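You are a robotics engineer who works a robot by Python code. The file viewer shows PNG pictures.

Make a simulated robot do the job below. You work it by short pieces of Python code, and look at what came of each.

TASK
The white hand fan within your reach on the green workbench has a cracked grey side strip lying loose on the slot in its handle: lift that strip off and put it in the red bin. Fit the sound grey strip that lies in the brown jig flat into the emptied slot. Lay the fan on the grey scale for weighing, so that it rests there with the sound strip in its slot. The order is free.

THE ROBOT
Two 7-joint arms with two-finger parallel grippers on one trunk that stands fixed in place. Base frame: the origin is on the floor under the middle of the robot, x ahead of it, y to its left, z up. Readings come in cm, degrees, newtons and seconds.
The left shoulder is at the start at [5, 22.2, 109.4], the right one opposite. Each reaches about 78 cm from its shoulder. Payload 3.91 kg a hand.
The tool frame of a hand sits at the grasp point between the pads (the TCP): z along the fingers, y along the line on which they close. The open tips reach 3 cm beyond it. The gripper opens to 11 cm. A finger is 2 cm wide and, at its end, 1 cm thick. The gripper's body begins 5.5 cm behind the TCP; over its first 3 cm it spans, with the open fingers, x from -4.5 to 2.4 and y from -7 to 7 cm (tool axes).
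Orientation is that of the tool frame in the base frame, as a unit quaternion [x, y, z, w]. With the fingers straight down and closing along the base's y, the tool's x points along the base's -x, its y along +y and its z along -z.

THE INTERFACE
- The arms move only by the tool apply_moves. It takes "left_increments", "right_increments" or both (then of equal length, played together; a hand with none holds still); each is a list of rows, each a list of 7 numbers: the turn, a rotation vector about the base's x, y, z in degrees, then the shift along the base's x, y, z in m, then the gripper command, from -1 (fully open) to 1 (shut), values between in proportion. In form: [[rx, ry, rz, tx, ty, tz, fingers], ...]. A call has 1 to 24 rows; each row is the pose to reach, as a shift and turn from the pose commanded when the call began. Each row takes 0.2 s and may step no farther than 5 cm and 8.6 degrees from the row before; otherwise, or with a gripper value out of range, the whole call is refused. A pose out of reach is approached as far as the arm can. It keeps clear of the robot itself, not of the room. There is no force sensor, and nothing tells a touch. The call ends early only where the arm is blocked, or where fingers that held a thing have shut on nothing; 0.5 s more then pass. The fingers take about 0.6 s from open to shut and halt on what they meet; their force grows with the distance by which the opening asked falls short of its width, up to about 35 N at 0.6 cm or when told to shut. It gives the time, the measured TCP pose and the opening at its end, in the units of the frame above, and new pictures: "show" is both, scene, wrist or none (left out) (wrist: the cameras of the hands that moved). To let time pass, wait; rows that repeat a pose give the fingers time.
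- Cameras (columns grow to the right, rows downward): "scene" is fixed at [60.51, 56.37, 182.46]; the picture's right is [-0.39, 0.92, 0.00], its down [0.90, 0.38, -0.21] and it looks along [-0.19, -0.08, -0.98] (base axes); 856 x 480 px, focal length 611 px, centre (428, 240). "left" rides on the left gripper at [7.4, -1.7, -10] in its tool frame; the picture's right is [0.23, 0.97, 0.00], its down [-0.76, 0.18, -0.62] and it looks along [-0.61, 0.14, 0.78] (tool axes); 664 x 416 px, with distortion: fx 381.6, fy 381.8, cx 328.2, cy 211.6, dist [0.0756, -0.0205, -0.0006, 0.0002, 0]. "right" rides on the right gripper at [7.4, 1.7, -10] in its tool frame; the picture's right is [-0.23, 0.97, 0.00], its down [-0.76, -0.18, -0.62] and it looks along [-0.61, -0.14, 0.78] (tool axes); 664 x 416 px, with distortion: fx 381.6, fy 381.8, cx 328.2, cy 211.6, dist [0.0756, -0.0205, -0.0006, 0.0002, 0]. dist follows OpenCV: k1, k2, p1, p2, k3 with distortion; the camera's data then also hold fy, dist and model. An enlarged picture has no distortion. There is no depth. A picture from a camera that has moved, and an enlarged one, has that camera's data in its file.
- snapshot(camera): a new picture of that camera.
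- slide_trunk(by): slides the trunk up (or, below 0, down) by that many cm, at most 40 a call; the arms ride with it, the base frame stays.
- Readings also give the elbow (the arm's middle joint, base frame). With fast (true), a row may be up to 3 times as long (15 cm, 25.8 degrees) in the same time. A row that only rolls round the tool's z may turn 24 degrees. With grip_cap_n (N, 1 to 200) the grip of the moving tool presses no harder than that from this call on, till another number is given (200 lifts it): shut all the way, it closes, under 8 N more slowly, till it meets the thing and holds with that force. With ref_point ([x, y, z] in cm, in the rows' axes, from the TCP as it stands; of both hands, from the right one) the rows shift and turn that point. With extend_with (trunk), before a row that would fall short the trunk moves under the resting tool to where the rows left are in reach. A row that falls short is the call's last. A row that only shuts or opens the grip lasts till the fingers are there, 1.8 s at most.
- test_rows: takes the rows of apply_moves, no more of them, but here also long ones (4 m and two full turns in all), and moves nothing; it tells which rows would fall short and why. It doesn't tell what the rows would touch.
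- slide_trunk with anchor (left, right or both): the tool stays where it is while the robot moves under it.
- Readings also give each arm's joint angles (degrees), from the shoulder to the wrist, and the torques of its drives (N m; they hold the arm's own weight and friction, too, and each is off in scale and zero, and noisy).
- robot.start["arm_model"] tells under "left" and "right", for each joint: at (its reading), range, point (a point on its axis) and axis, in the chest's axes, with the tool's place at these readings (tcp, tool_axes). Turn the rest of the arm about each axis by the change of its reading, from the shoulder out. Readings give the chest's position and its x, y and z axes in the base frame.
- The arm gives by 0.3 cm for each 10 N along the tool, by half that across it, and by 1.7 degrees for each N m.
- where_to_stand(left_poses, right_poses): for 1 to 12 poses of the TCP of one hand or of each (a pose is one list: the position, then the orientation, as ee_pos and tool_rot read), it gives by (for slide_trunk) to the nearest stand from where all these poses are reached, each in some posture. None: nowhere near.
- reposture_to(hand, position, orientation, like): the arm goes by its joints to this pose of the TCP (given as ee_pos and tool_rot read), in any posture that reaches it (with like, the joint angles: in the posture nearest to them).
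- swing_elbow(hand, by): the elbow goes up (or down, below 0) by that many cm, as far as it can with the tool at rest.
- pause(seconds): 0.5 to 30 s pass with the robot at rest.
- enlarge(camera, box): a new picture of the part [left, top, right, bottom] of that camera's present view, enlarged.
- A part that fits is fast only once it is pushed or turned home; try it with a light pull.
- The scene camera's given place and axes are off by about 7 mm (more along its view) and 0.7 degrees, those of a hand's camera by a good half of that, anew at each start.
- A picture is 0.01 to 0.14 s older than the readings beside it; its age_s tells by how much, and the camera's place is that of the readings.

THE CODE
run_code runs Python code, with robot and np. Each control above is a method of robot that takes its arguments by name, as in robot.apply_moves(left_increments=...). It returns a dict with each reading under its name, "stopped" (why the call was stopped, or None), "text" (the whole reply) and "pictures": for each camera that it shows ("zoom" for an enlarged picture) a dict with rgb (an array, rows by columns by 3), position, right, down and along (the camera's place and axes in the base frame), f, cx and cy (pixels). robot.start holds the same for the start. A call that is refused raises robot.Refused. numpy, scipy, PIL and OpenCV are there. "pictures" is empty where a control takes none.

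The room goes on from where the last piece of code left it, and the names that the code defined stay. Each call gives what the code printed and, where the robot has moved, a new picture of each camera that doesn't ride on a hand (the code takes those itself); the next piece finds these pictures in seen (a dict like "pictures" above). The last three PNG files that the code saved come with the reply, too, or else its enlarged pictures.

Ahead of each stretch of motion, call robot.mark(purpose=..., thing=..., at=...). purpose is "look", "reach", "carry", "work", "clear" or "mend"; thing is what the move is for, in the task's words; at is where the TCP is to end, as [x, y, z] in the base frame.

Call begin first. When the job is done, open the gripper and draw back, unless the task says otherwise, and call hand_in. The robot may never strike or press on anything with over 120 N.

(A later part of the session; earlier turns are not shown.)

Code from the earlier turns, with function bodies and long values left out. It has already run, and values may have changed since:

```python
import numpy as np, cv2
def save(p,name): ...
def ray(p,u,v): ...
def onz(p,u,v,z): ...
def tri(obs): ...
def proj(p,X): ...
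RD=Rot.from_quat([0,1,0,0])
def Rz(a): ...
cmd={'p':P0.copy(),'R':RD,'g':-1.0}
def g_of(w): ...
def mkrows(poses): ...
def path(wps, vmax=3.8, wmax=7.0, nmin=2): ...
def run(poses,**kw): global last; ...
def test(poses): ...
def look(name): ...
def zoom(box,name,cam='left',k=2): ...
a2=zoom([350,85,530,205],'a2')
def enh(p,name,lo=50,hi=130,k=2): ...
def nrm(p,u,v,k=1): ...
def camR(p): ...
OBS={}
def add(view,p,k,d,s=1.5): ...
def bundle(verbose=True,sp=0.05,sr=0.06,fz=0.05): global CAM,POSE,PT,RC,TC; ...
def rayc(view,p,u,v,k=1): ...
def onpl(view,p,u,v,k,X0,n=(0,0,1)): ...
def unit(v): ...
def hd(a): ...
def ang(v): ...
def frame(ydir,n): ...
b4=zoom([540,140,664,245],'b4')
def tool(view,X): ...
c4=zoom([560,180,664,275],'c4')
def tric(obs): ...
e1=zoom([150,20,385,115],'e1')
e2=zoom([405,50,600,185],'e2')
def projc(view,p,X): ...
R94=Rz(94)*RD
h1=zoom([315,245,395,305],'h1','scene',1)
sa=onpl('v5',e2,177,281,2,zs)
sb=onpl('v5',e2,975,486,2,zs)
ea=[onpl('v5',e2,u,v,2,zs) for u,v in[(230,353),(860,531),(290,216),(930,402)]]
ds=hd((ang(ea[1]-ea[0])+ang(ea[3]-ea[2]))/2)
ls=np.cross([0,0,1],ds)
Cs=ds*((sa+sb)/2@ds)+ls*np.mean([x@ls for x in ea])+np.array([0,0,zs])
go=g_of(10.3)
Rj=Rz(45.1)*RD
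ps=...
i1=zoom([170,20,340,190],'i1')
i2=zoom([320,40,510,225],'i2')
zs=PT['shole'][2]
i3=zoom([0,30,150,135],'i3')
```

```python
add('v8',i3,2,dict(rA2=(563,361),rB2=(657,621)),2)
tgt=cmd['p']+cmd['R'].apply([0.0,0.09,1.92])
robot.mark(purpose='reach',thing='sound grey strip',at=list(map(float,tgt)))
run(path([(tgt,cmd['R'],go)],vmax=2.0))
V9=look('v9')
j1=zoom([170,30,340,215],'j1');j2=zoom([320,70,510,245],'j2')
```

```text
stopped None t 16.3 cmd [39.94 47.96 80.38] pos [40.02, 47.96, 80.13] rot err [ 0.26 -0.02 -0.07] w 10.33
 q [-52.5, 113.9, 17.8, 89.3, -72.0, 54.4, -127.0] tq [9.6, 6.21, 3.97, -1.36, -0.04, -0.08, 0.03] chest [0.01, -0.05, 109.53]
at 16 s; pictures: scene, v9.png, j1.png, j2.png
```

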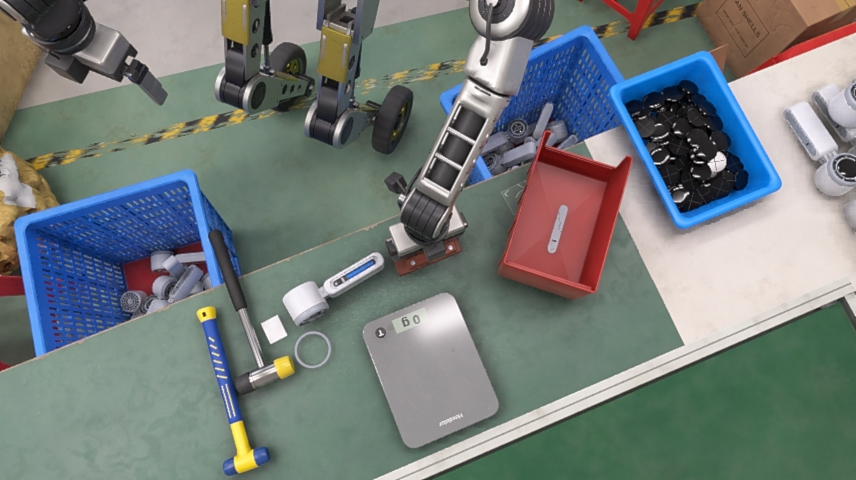

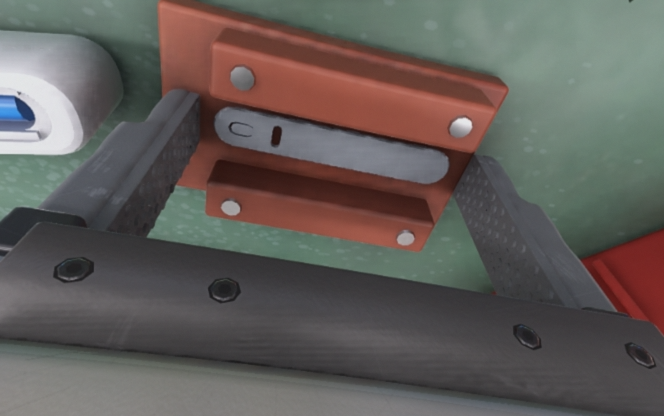

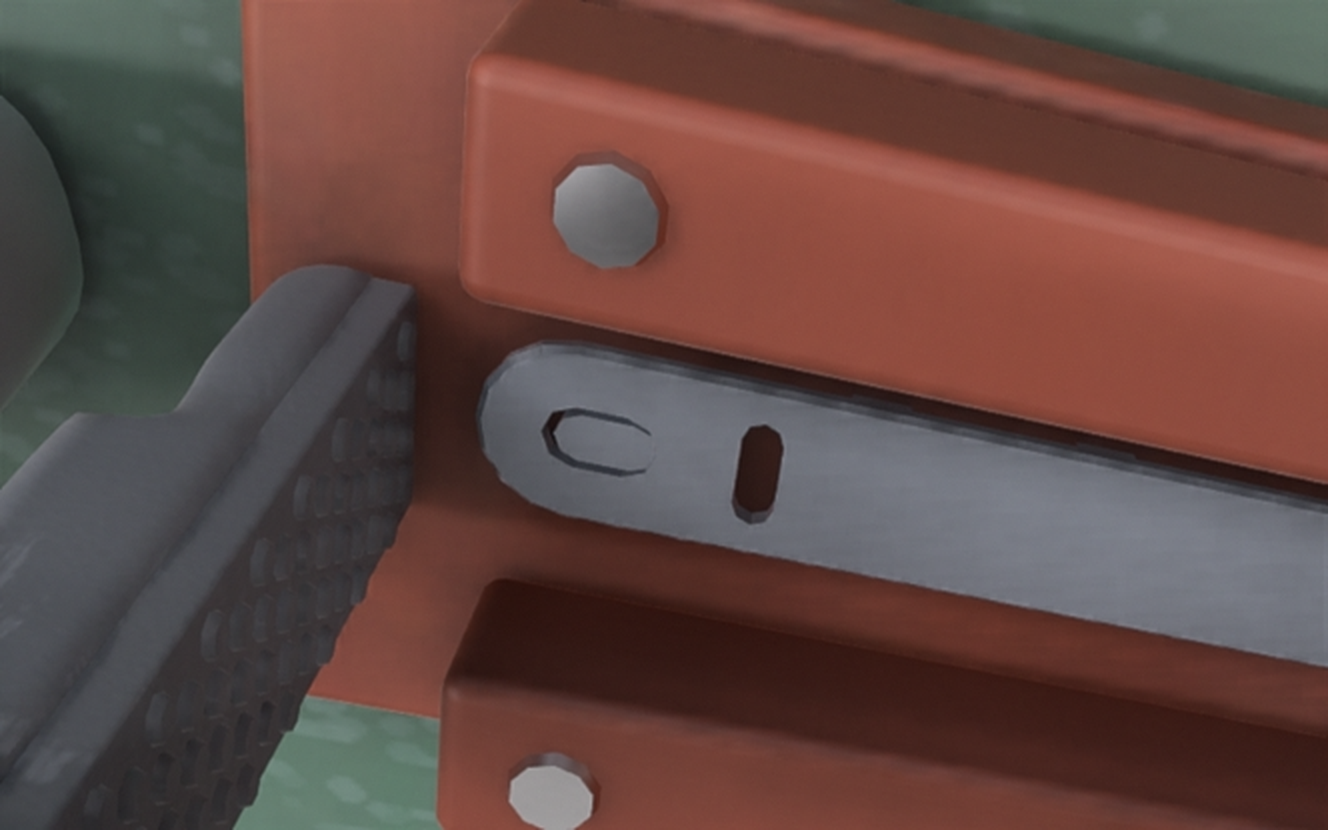

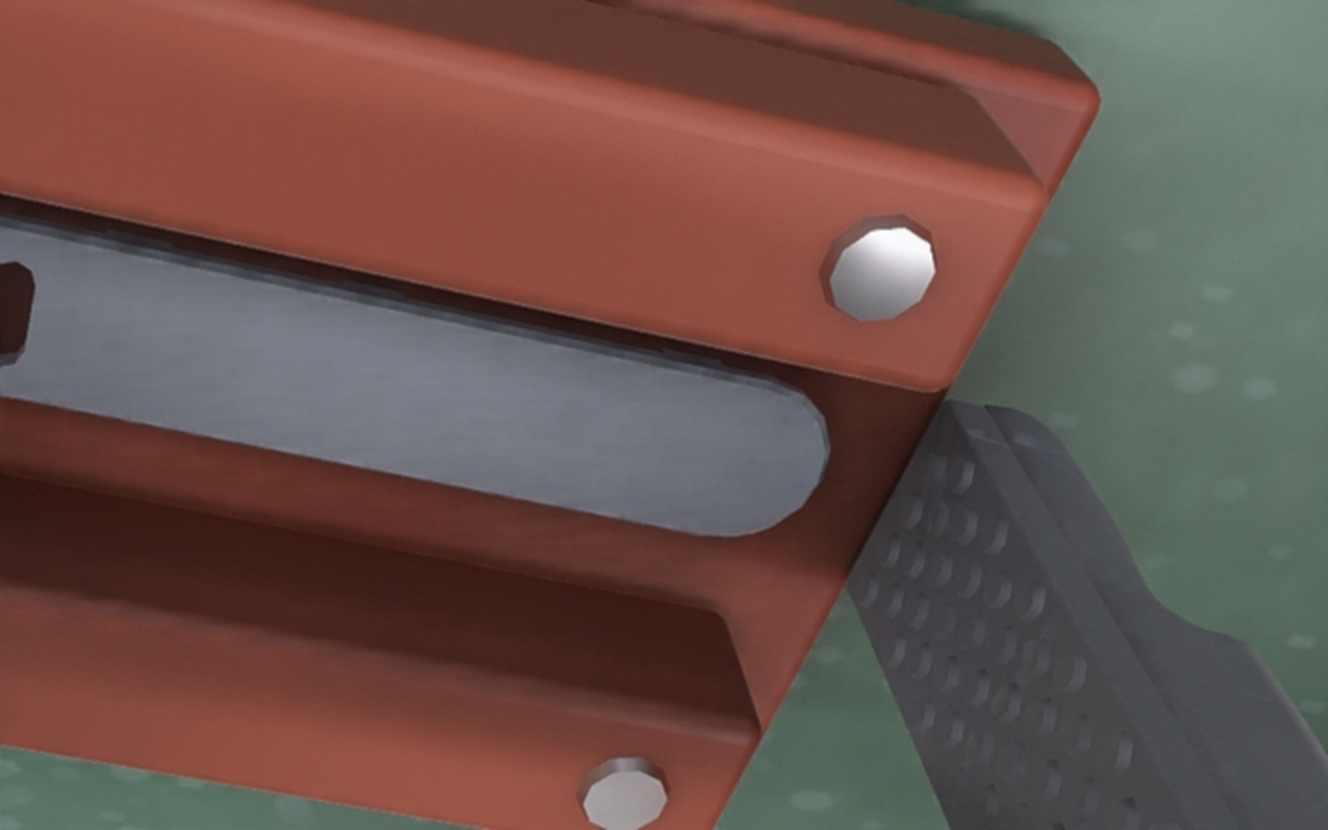

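```python
add('v9',j1,2,dict(rivA=(606,216),rivC=(551,798.5),shole=(758.5,474)),2)
add('v9',j2,2,dict(rivB=(882.5,274),rivD=(625,800)),2)
add('v9',j1,2,dict(base1=(497,579)),5);add('v8',i1,2,dict(base1=(551,577)),5);add('v5',e2,2,dict(base1=(128,406)),5);add('v1',a2,2,dict(base1=(268,505)),5)
add('v9',j2,2,dict(base2=(718,612)),4);add('v8',i2,2,dict(base2=(697,610)),4);add('v5',e2,2,dict(base2=(855,604)),4);add('v2',b4,2,dict(base2=(1003,438)),5);add('v3',c4,2,dict(base2=(1172,326)),5)
bundle(False)
zs=PT['shole'][2]
for n in('shole','rivA','rivB','rivC','rivD','base1','base2'):print(n,tool('v9',PT[n]).round(3),tool('v8',PT[n]).round(3))
print('ref',tool('v3',PT['chole']).round(3))
print(POSE['v9'][0]-cmd['p'],(POSE['v9'][1]*cmd['R'].inv()).as_rotvec(degrees=True))
```

```text
shole [ 0.038 -2.384  2.879] [ 0.01  -2.19   4.767]
rivA [ 2.542 -3.586  1.28 ] [ 2.514 -3.393  3.17 ]
rivB [2.522 3.435 1.336] [2.5   3.628 3.232]
rivC [-2.478 -3.594  1.329] [-2.506 -3.397  3.213]
rivD [-2.487  3.424  1.34 ] [-2.509  3.621  3.23 ]
base1 [-1.629 -4.482  3.131] [-1.659 -4.287  5.015]
base2 [-1.609  4.291  3.15 ] [-1.632  4.486  5.041]
ref [-0.026 -2.283  2.814]
[ 0.01072222 -0.06241821 -0.12661778] [ 0.23109743  0.02947063 -0.06282208]
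at 16 s; pictures: none, as the robot has not moved
```

```python
tgt=cmd['p']+cmd['R'].apply([0.0,-0.07,0.04])
robot.mark(purpose='reach',thing='sound grey strip',at=list(map(float,tgt)))
run([(tgt,cmd['R'],1.0)],grip_cap_n=6)
V10=look('v10')
k1=zoom([170,70,340,190],'k1');k2=zoom([320,100,510,225],'k2')
```

```text
stopped None t 17.7 cmd [39.99 47.91 80.34] pos [39.94, 47.67, 80.11] rot err [ 0.26 -0.02 -0.07] w 8.93
 q [-52.6, 114.0, 17.8, 89.4, -72.0, 54.3, -126.8] tq [9.63, 6.13, 4.17, -1.7, 0.01, 0.0, -0.02] chest [0.01, -0.05, 109.53]
at 18 s; pictures: scene, v10.png, k1.png, k2.png
```

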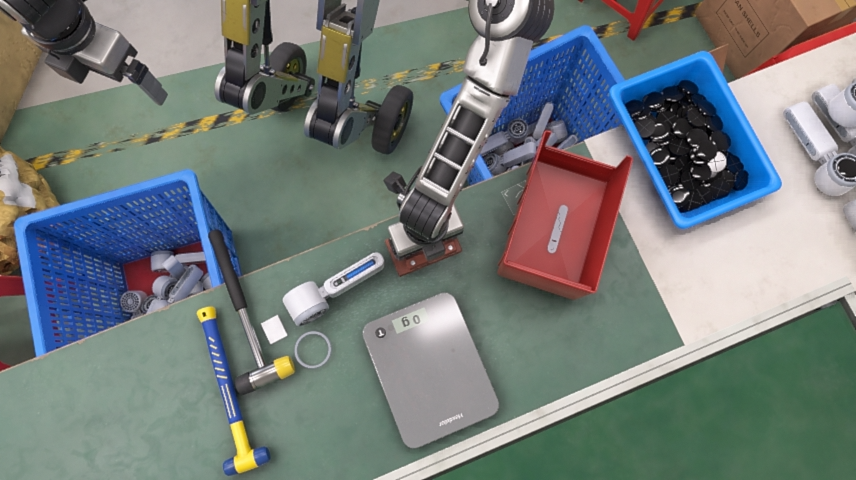

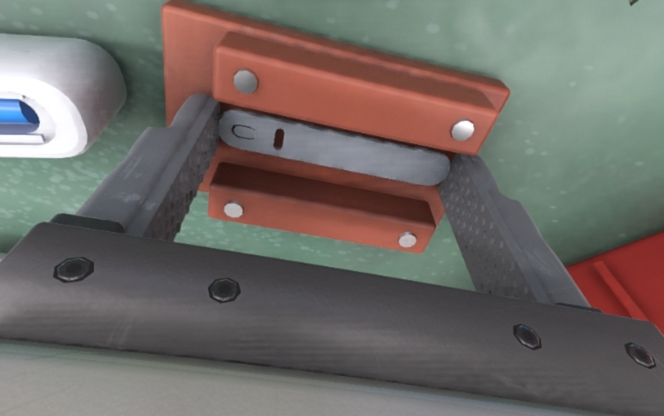

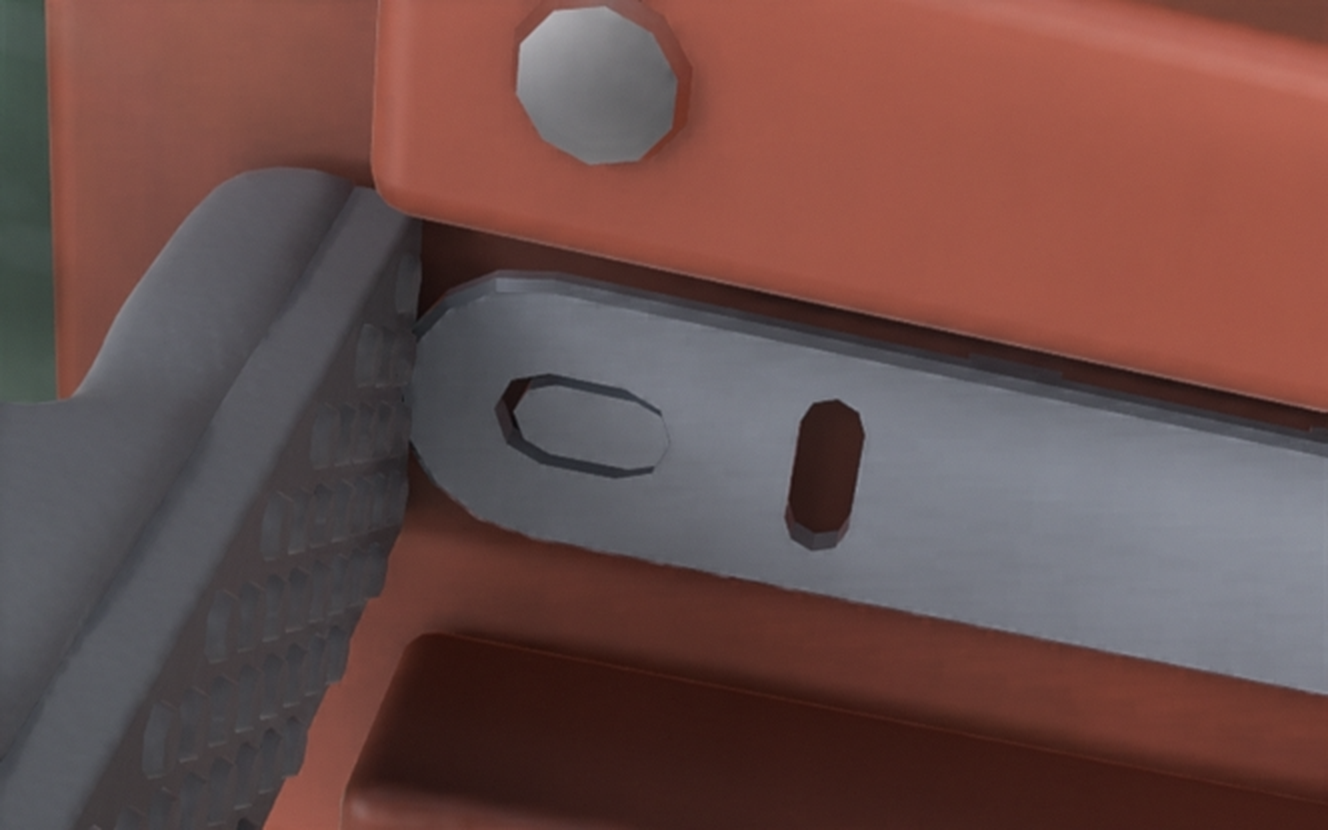

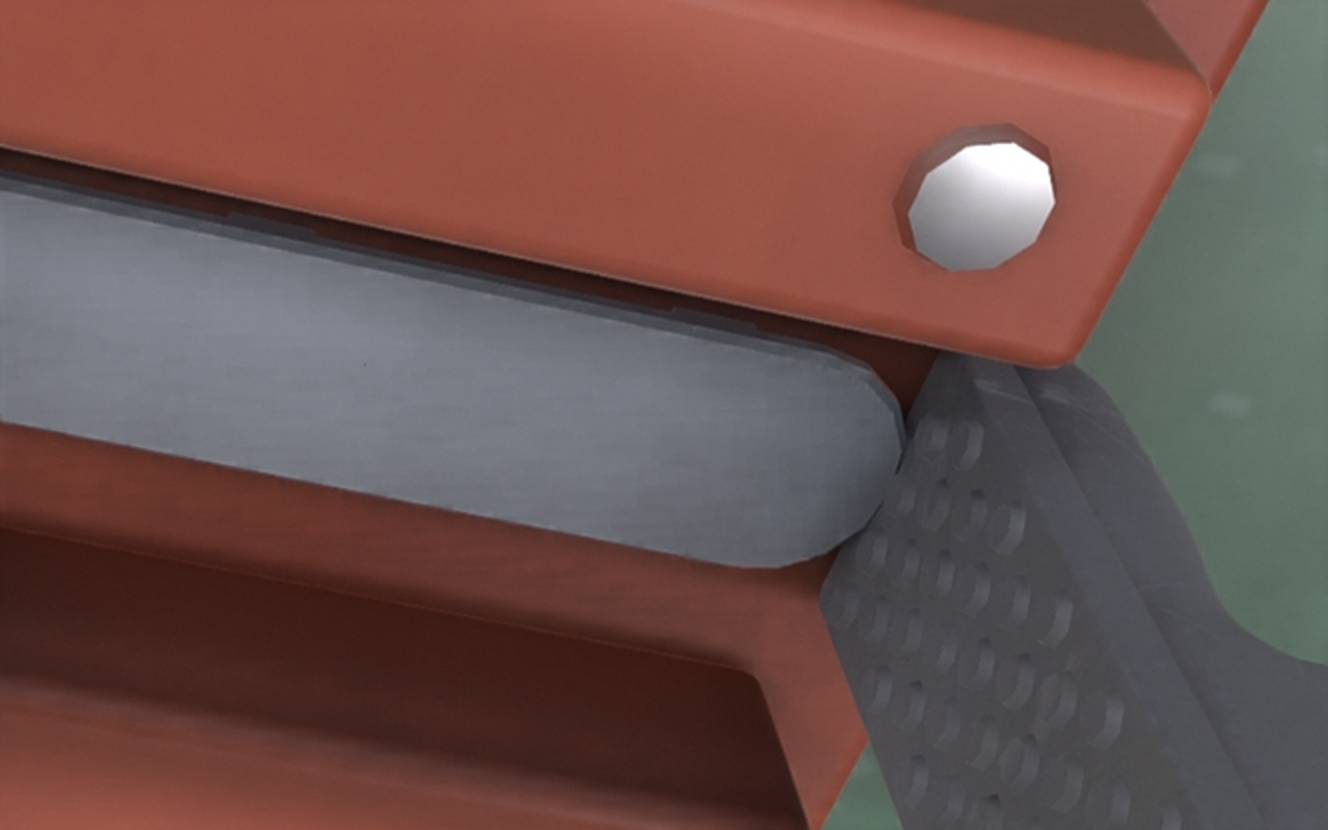

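```python
R4=np.array([PT[n] for n in('rA1','rA2','rB1','rB2')]);print(R4.round(3))
Cr=R4.mean(0);df=unit(R4[1]+R4[3]-R4[0]-R4[2]);print(Cr,df,ang(df),np.degrees(np.arcsin(df[2])))
af=ang(df);nf=unit(np.array([0,0,1])+np.tan(np.radians(4.85))*hd(af))
Rf=frame(df,nf)
for h in(0.15,0.25,0.35):
    o=[Rf.inv().apply(onpl('v5',e1,u,v,2,Cr+h*nf,nf)-Cr) for u,v in[(195,385),(1206,465),(300,306),(1120,376),(300,492),(1110,553)]]
    print(h,np.round(o,2)[:,:2].tolist())
Ct=Cr+0.25*nf
off=np.array([0.0,0.10,0.13])
robot.mark(purpose='carry',thing='sound grey strip',at=list(map(float,Ct+3.0*nf)))
ps=path([(cmd['p']+[0,0,3.0],cmd['R'],1),(cmd['p']+[2.2,-2.0,5.8],Rz(47)*RD,1),(Ct+6.3*nf+off-1.2*hd(af+180)*1.0,Rf,1),(Ct+5.4*nf+off,Rf,1)],vmax=3.0)
for p,R,g in ps:print(p.round(1),(R*RD.inv()).as_rotvec(degrees=True).round(0))
run(ps)
V11=look('v11')
m1=zoom([170,55,340,175],'m1');m2=zoom([320,85,500,205],'m2')
```

```text
[[52.684 36.01  80.171]
 [46.16  40.613 79.517]
 [53.296 36.927 80.234]
 [46.826 41.547 79.513]]
[49.74150798 38.77445196 79.85874221] [-0.81245162  0.57666164 -0.08592854] 144.63364220908727 -4.9294219311250815
0.15 [[0.09, -4.73], [0.08, 4.73], [0.88, -3.73], [0.86, 3.77], [-0.85, -3.88], [-0.87, 3.92]]
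0.25 [[0.13, -4.71], [0.12, 4.71], [0.91, -3.71], [0.89, 3.75], [-0.81, -3.86], [-0.83, 3.9]]
0.35 [[0.16, -4.68], [0.15, 4.69], [0.94, -3.69], [0.93, 3.74], [-0.77, -3.84], [-0.79, 3.88]]
[40.  47.9 81.3] [ 0.  0. 45.]
[40.  47.9 83.2] [ 0.  0. 45.]
[41.3 46.8 85.6] [ 0.  0. 46.]
[43.2 44.9 86.3] [-1. -0. 48.]
[45.2 42.8 86.4] [-2. -1. 51.]
[47.4 40.7 86.5] [-4. -2. 53.]
[48.8 39.5 86.2] [-4. -2. 55.]
[49.4 39.2 85.6] [-4. -2. 55.]
stopped None t 19.8 cmd [49.35 39.15 85.62] pos [49.39, 39.04, 85.6] rot err [-0.17  0.22 -0.08] w 8.93
 q [-58.9, 130.7, 28.6, 81.8, -58.8, 55.0, -113.2] tq [13.28, 3.38, 4.05, -2.51, 0.11, -0.05, -0.07] chest [0.0, -0.04, 109.53]
at 20 s; pictures: scene, v11.png, m1.png, m2.png
```

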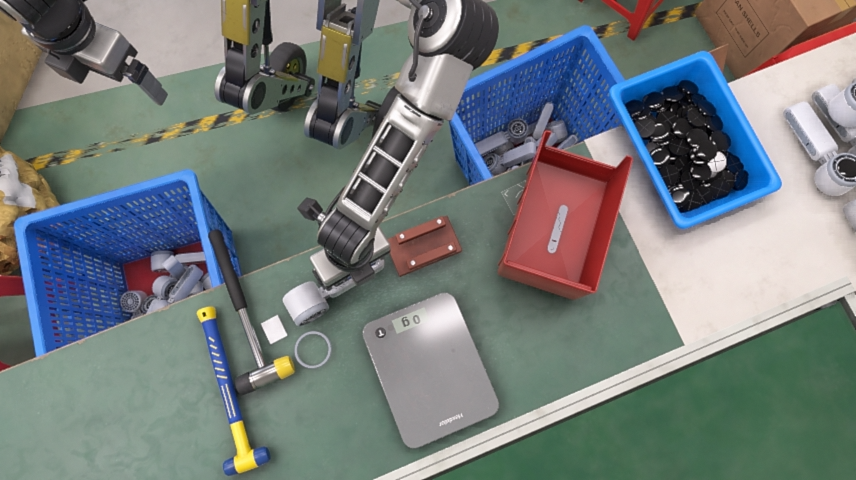

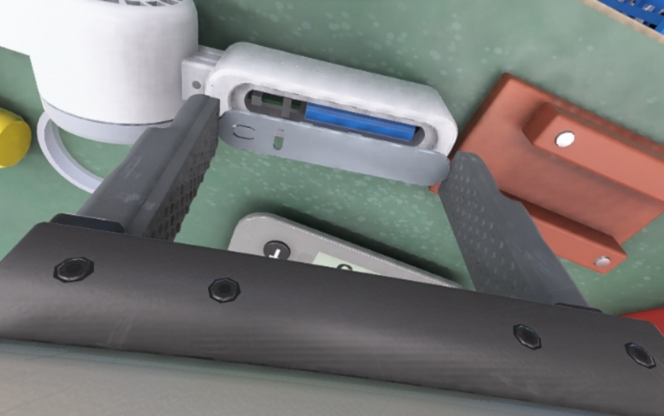

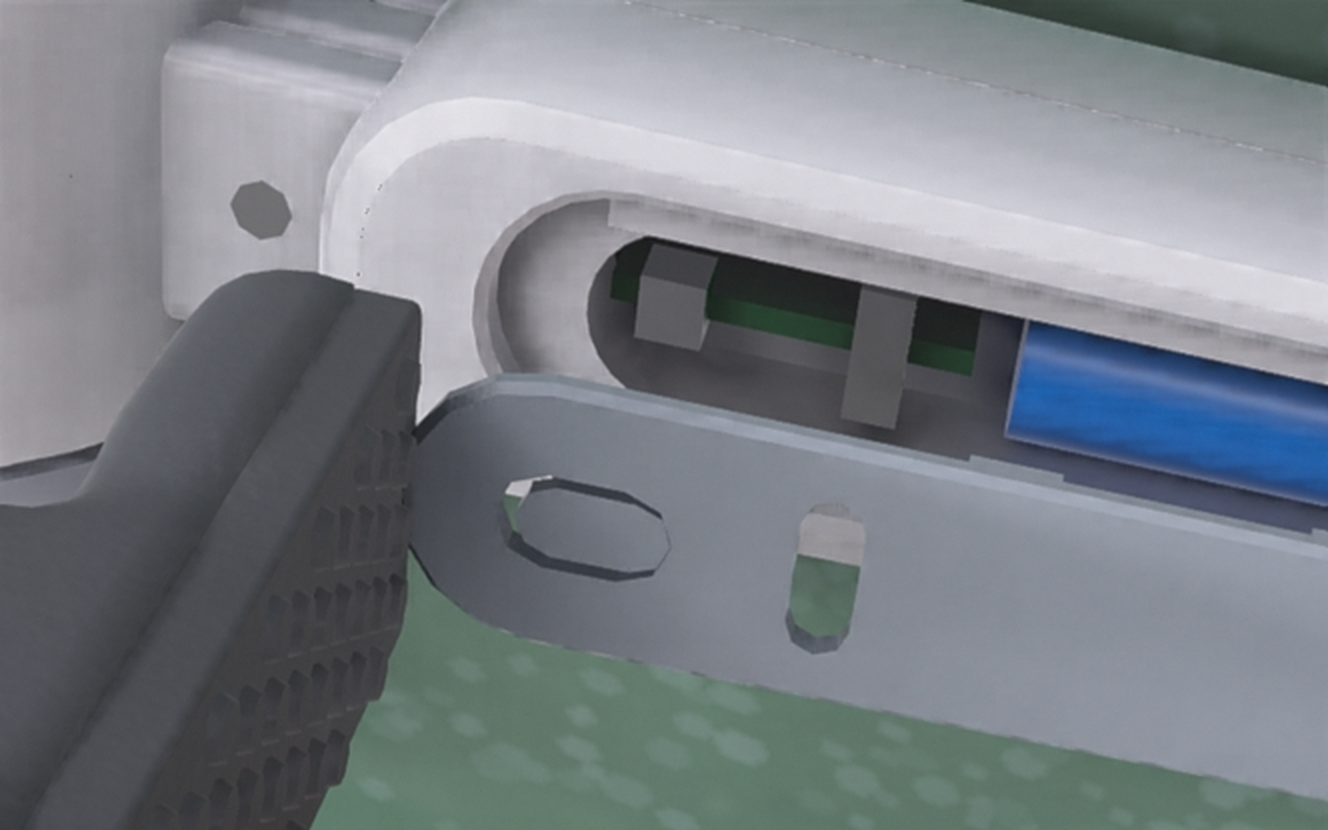

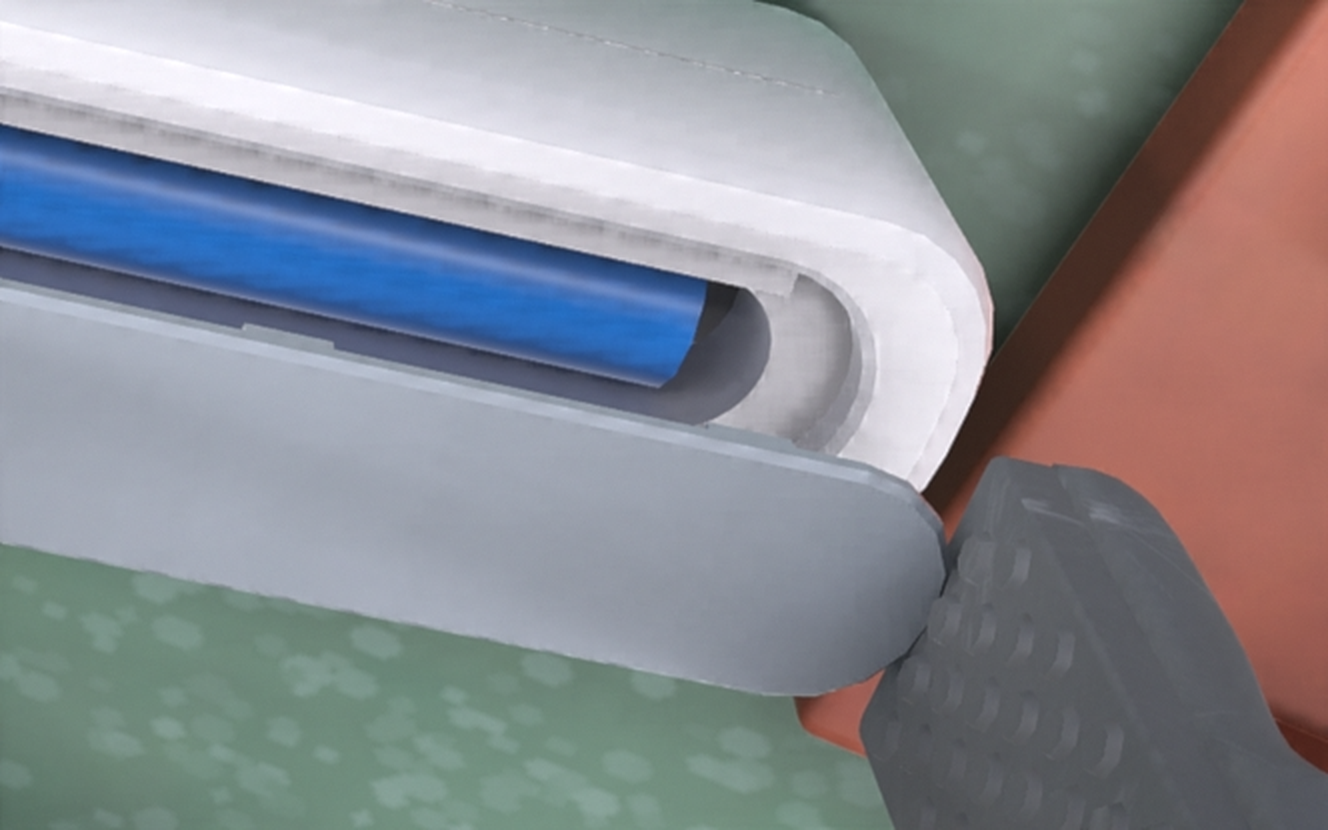

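```python
m3=zoom([535,115,650,280],'m3');m4=zoom([250,225,380,290],'m4')
add('v11',m1,2,dict(pinB=(261,210),sqB=(671,313.5),usbB=(875,357),rA1=(609,227)),2)
OBS['usbB'].pop('v11')
add('v11',m2,2,dict(rA2=(790,297)),2)
bundle(False)
for n in('pinB','sqB','usbB','rA1','rA2','rB1','rB2'):print(n,tool('v11',PT[n]).round(3))
for n,p in(('rivA',m3),('rivD',m3),('d1',m4)):print(n,projc('v11',p,PT[n])*2+.5)
```

```text
pinB [-0.106 -6.116  6.128]
sqB [-0.101 -3.559  5.914]
usbB [-0.098 -2.253  5.897]
rA1 [ 0.462 -3.964  5.669]
rA2 [0.494 4.048 5.646]
rB1 [-0.641 -3.94   5.591]
rB2 [-0.658  4.04   5.659]
rivA [801.25396043 122.97939721]
rivD [982.63760493 738.52614448]
d1 [705.08932207 355.71779242]
at 20 s; pictures: m3.png, m4.png
```

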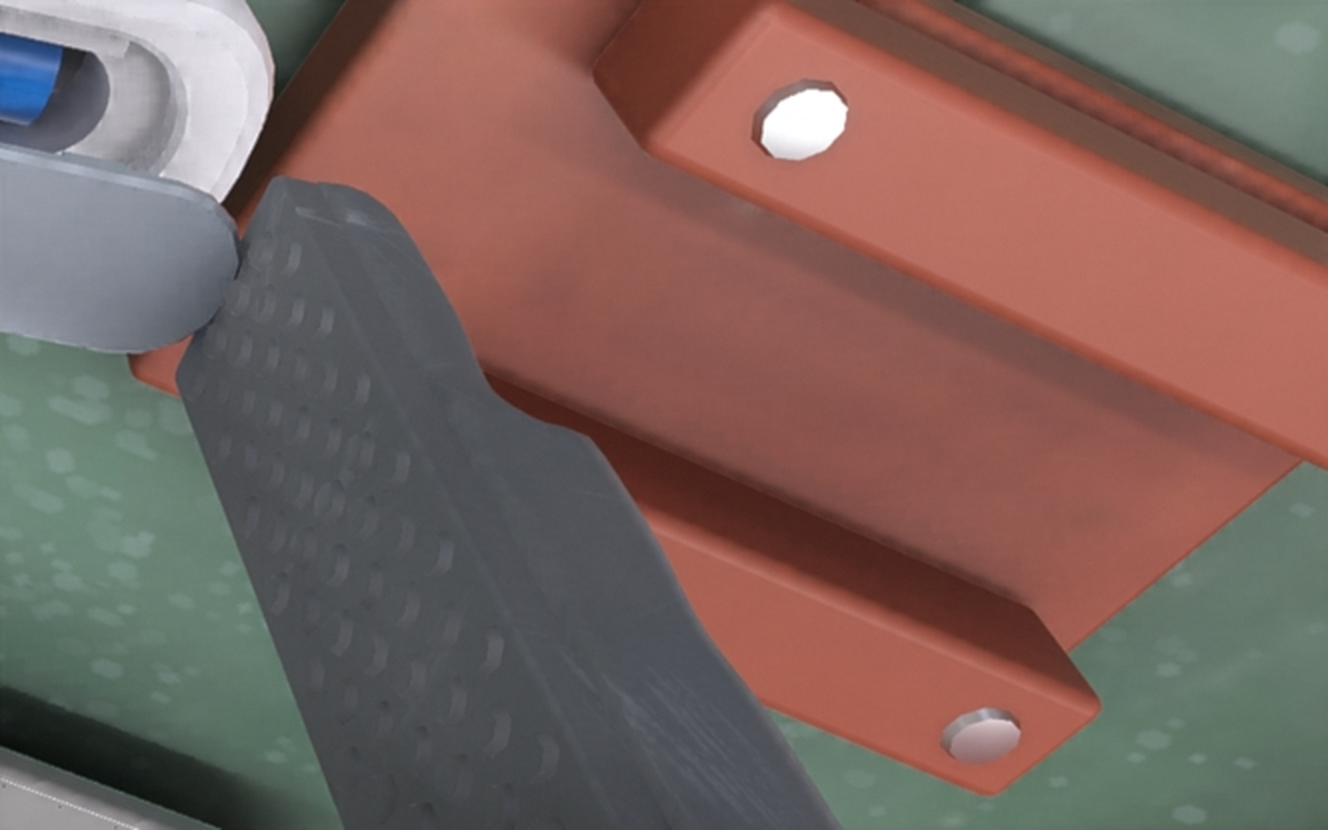

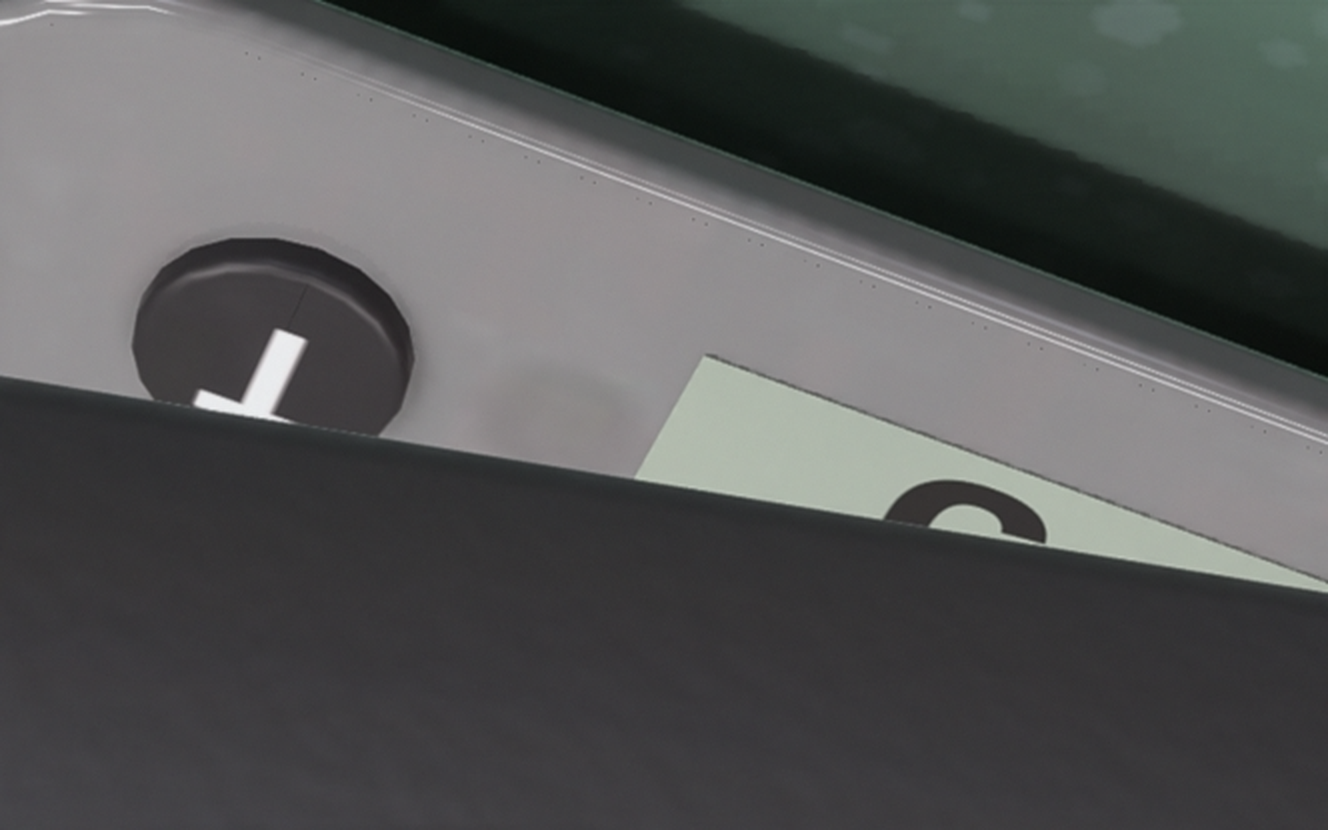

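```python
add('v11',m3,2,dict(rivA=(804,124),rivD=(985.5,741)),2);add('v11',m4,2,dict(d1=(704,356)),2)
bundle(False)
for n in('pinB','sqB','usbB','rA1','rA2','rB1','rB2'):print(n,tool('v11',PT[n]).round(3))
def tl(p,u,v,z,k=2):
    d=RC.apply(np.r_[nrm(p,u,v,k),1]);return (TC+d*(z-TC[2])/d[2]).round(3)
print('strip hole',tl(m1,826,578,2.84),tl(k1,825,475,2.84))
print('strip edges',tl(m1,560,646,2.84),tl(m2,740,690,2.84),tl(m1,600,403,2.84),tl(m2,830,472,2.84))
for z in(5.3,5.4,5.5):print(z,'slot',tl(m1,473,315,z),tl(m2,876,360,z),tl(m1,660,194,z),tl(m2,760,258,z))
print(POSE['v11'][0]-cmd['p'],(POSE['v11'][1]*cmd['R'].inv()).as_rotvec(degrees=True))
R4=np.array([PT[n] for n in('rA1','rA2','rB1','rB2')]);Cr=R4.mean(0)
print('v3 tip above rails',(POSE['v3'][0]+POSE['v3'][1].apply([0,-5.1,3])-Cr)@nf,'crack top above rails',(PT['c1']-Cr)@nf)
```

```text
pinB [-0.095 -6.112  6.105]
sqB [-0.09  -3.558  5.89 ]
usbB [-0.087 -2.252  5.873]
rA1 [ 0.473 -3.961  5.644]
rA2 [0.501 4.045 5.627]
rB1 [-0.629 -3.939  5.568]
rB2 [-0.648  4.04   5.633]
strip hole [-0.022 -2.279  2.84 ] [-0.022 -2.282  2.84 ]
strip edges [-0.765 -3.64   2.84 ] [-0.771  3.656  2.84 ] [ 0.708 -3.563  2.84 ] [0.72  3.598 2.84 ]
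5.3 slot [-0.108 -4.658  5.3  ] [0.349 4.627 5.3  ] [ 0.882 -3.645  5.3  ] [0.843 3.638 5.3  ]
5.4 slot [-0.154 -4.676  5.4  ] [0.305 4.67  5.4  ] [ 0.842 -3.656  5.4  ] [0.803 3.674 5.4  ]
5.5 slot [-0.201 -4.693  5.5  ] [0.262 4.713 5.5  ] [ 0.802 -3.666  5.5  ] [0.762 3.711 5.5  ]
[ 0.0133116  -0.16513523 -0.12936795] [-0.19593539  0.22394922 -0.05944877]
v3 tip above rails 0.34970606384059927 crack top above rails 0.5569645572279863
at 20 s; pictures: none, as the robot has not moved
```

```python
tgt=cmd['p']+POSE['v11'][1].apply([-0.06,0.02,2.22])
robot.mark(purpose='carry',thing='sound grey strip',at=list(map(float,tgt)))
run(path([(tgt,cmd['R'],1)],vmax=1.5))
V12=look('v12')
n1=zoom([170,55,340,175],'n1');n2=zoom([320,85,500,205],'n2');n3=zoom([550,130,664,305],'n3')
```

```text
stopped None t 20.8 cmd [49.51 39.1  83.4 ] pos [49.55, 38.95, 83.3] rot err [-0.17  0.22 -0.08] w 8.93
 q [-62.5, 131.5, 28.9, 80.6, -58.6, 52.2, -113.6] tq [12.86, 3.72, 3.88, -2.53, 0.03, -0.18, 0.03] chest [0.01, -0.05, 109.53]
at 21 s; pictures: scene, n1.png, n2.png, n3.png
```

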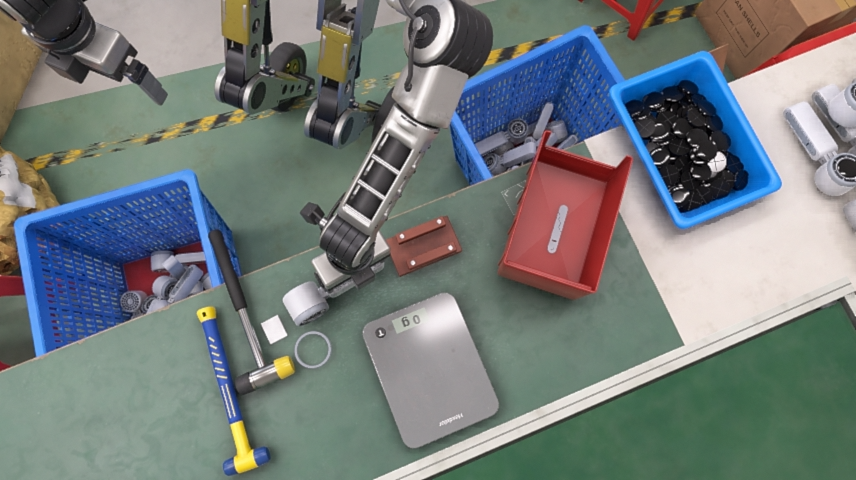

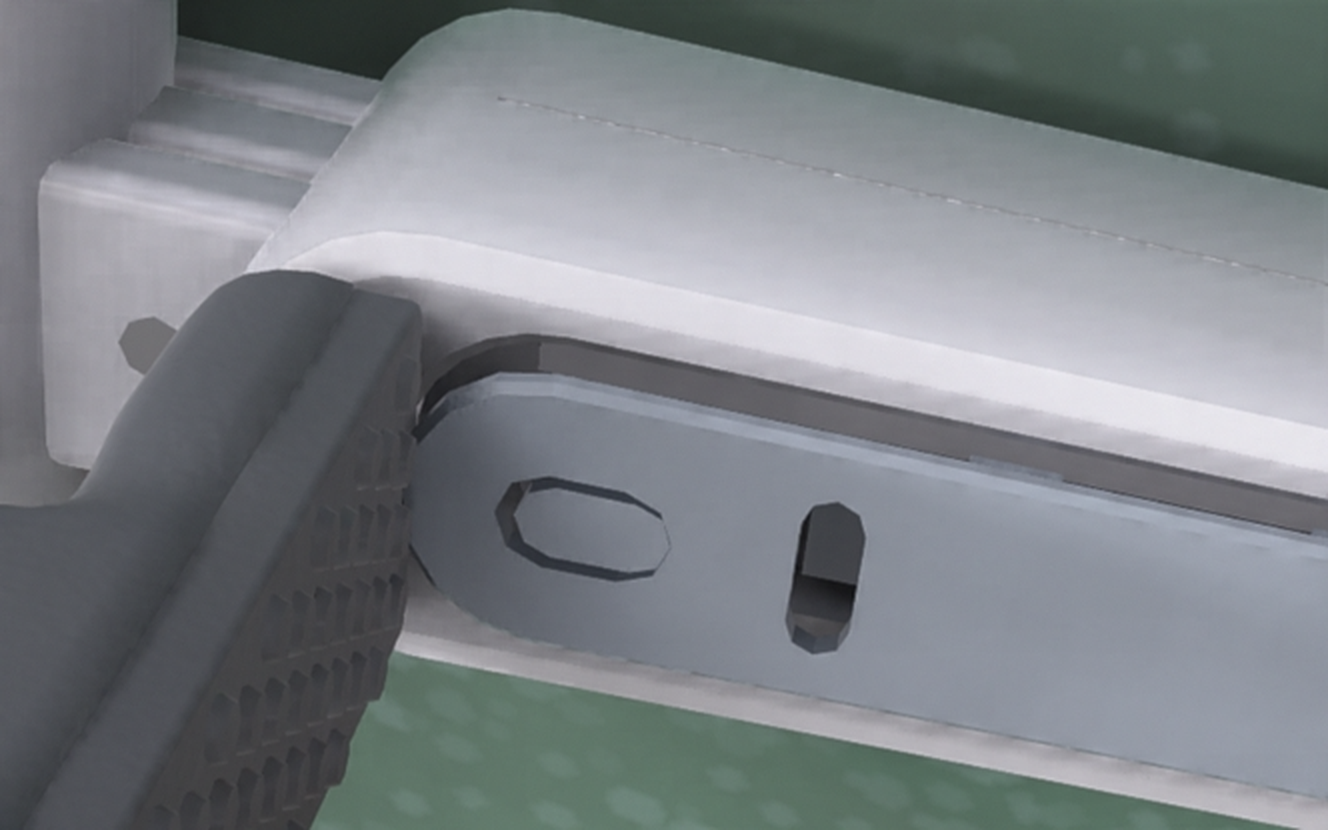

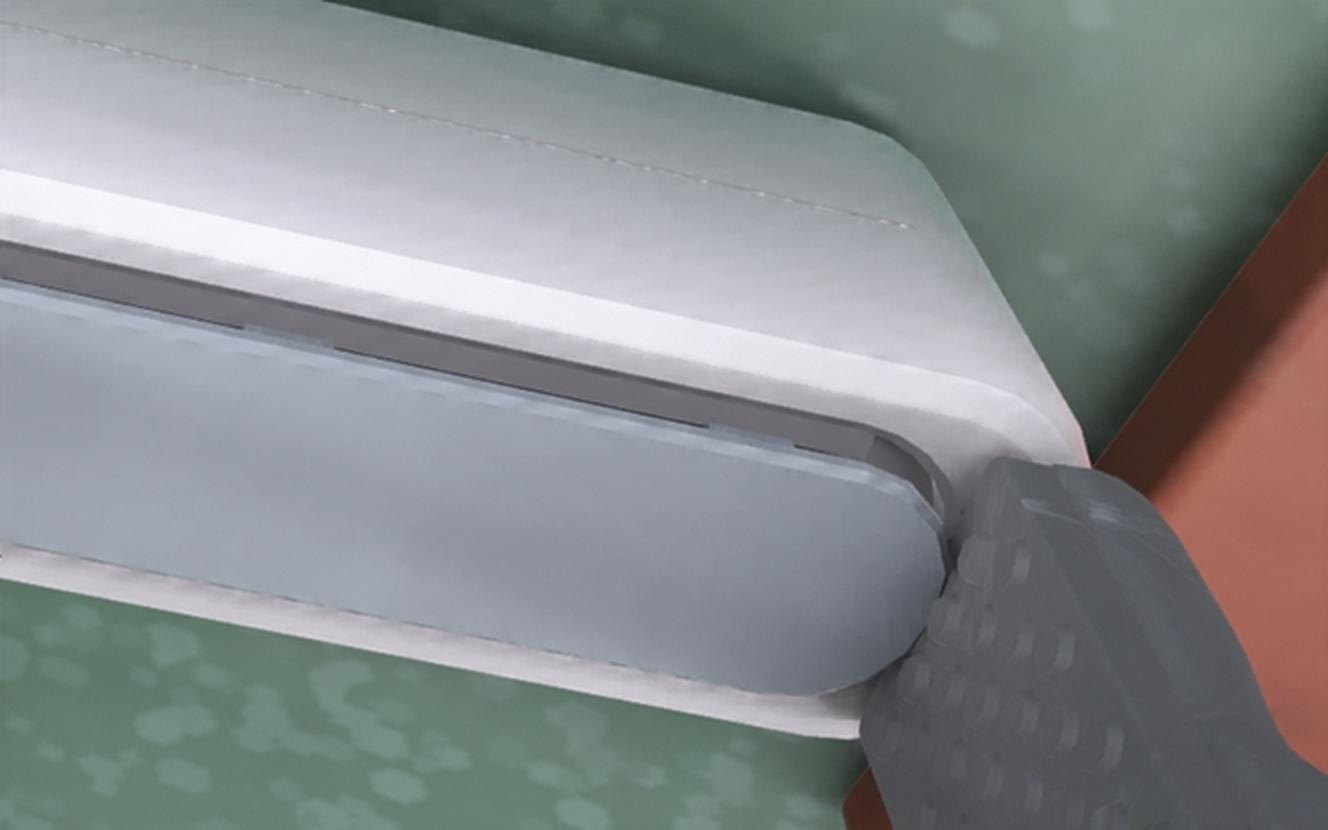

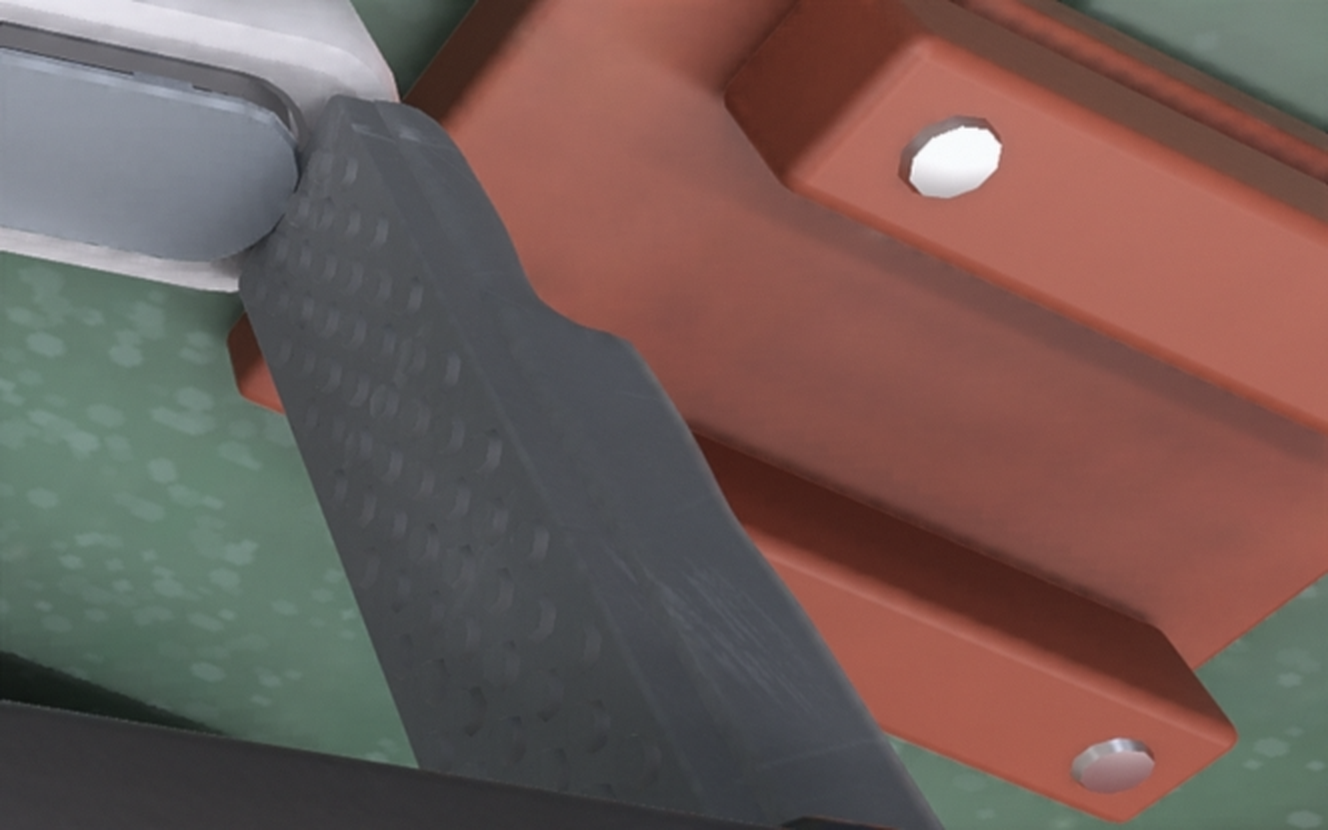

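```python
add('v12',n3,2,dict(rivA=(955,161.5),rivD=(1118,772)),2)
add('v12',n1,2,dict(pinB=(151,346)),3)
add('v12',n2,2,dict(rA2=(867,461)),4)
bundle(False)
for n in('pinB','sqB','usbB','rA1','rA2','rB1','rB2'):print(n,tool('v12',PT[n]).round(3))
for z in(3.05,3.1,3.15,3.2):print(z,'slot',tl(n1,600,339,z),tl(n2,800,409,z),tl(n2,959,520,z),'flat',tl(n1,600,308,z),tl(n2,800,374,z))
print(POSE['v12'][0]-cmd['p'])
```

```text
pinB [-0.038 -6.132  3.905]
sqB [-0.033 -3.578  3.691]
usbB [-0.03  -2.273  3.674]
rA1 [ 0.53  -3.982  3.445]
rA2 [0.558 4.024 3.424]
rB1 [-0.573 -3.961  3.37 ]
rB2 [-0.591  4.02   3.431]
3.05 slot [ 0.957 -3.622  3.05 ] [0.952 3.37  3.05 ] [0.492 4.528 3.05 ] flat [ 1.124 -3.638  3.05 ] [1.154 3.287 3.05 ]
3.1 slot [ 0.934 -3.629  3.1  ] [0.929 3.391 3.1  ] [0.467 4.553 3.1  ] flat [ 1.101 -3.645  3.1  ] [1.132 3.307 3.1  ]
3.15 slot [ 0.911 -3.635  3.15 ] [0.905 3.411 3.15 ] [0.442 4.578 3.15 ] flat [ 1.079 -3.651  3.15 ] [1.109 3.327 3.15 ]
3.2 slot [ 0.888 -3.641  3.2  ] [0.882 3.432 3.2  ] [0.417 4.602 3.2  ] flat [ 1.056 -3.657  3.2  ] [1.087 3.348 3.2  ]
[ 0.00997947 -0.16312457 -0.11513987]
at 21 s; pictures: none, as the robot has not moved
```

```python
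tgt=cmd['p']-0.04*nf
robot.mark(purpose='clear',thing='sound grey strip',at=list(map(float,tgt)))
run([(tgt,cmd['R'],g_of(9.6))])
V13=look('v13')
o1=zoom([170,55,340,175],'o1');o2=zoom([320,85,500,205],'o2')
```

```text
stopped None t 21.4 cmd [49.52 39.09 83.36] pos [49.51, 39.04, 83.32] rot err [-0.17  0.22 -0.08] w 9.55
 q [-62.6, 131.5, 28.9, 80.5, -58.7, 52.1, -113.6] tq [12.33, 4.02, 3.87, -2.48, 0.14, -0.17, 0.03] chest [0.0, -0.05, 109.53]
at 21 s; pictures: scene, v13.png, o1.png, o2.png
```

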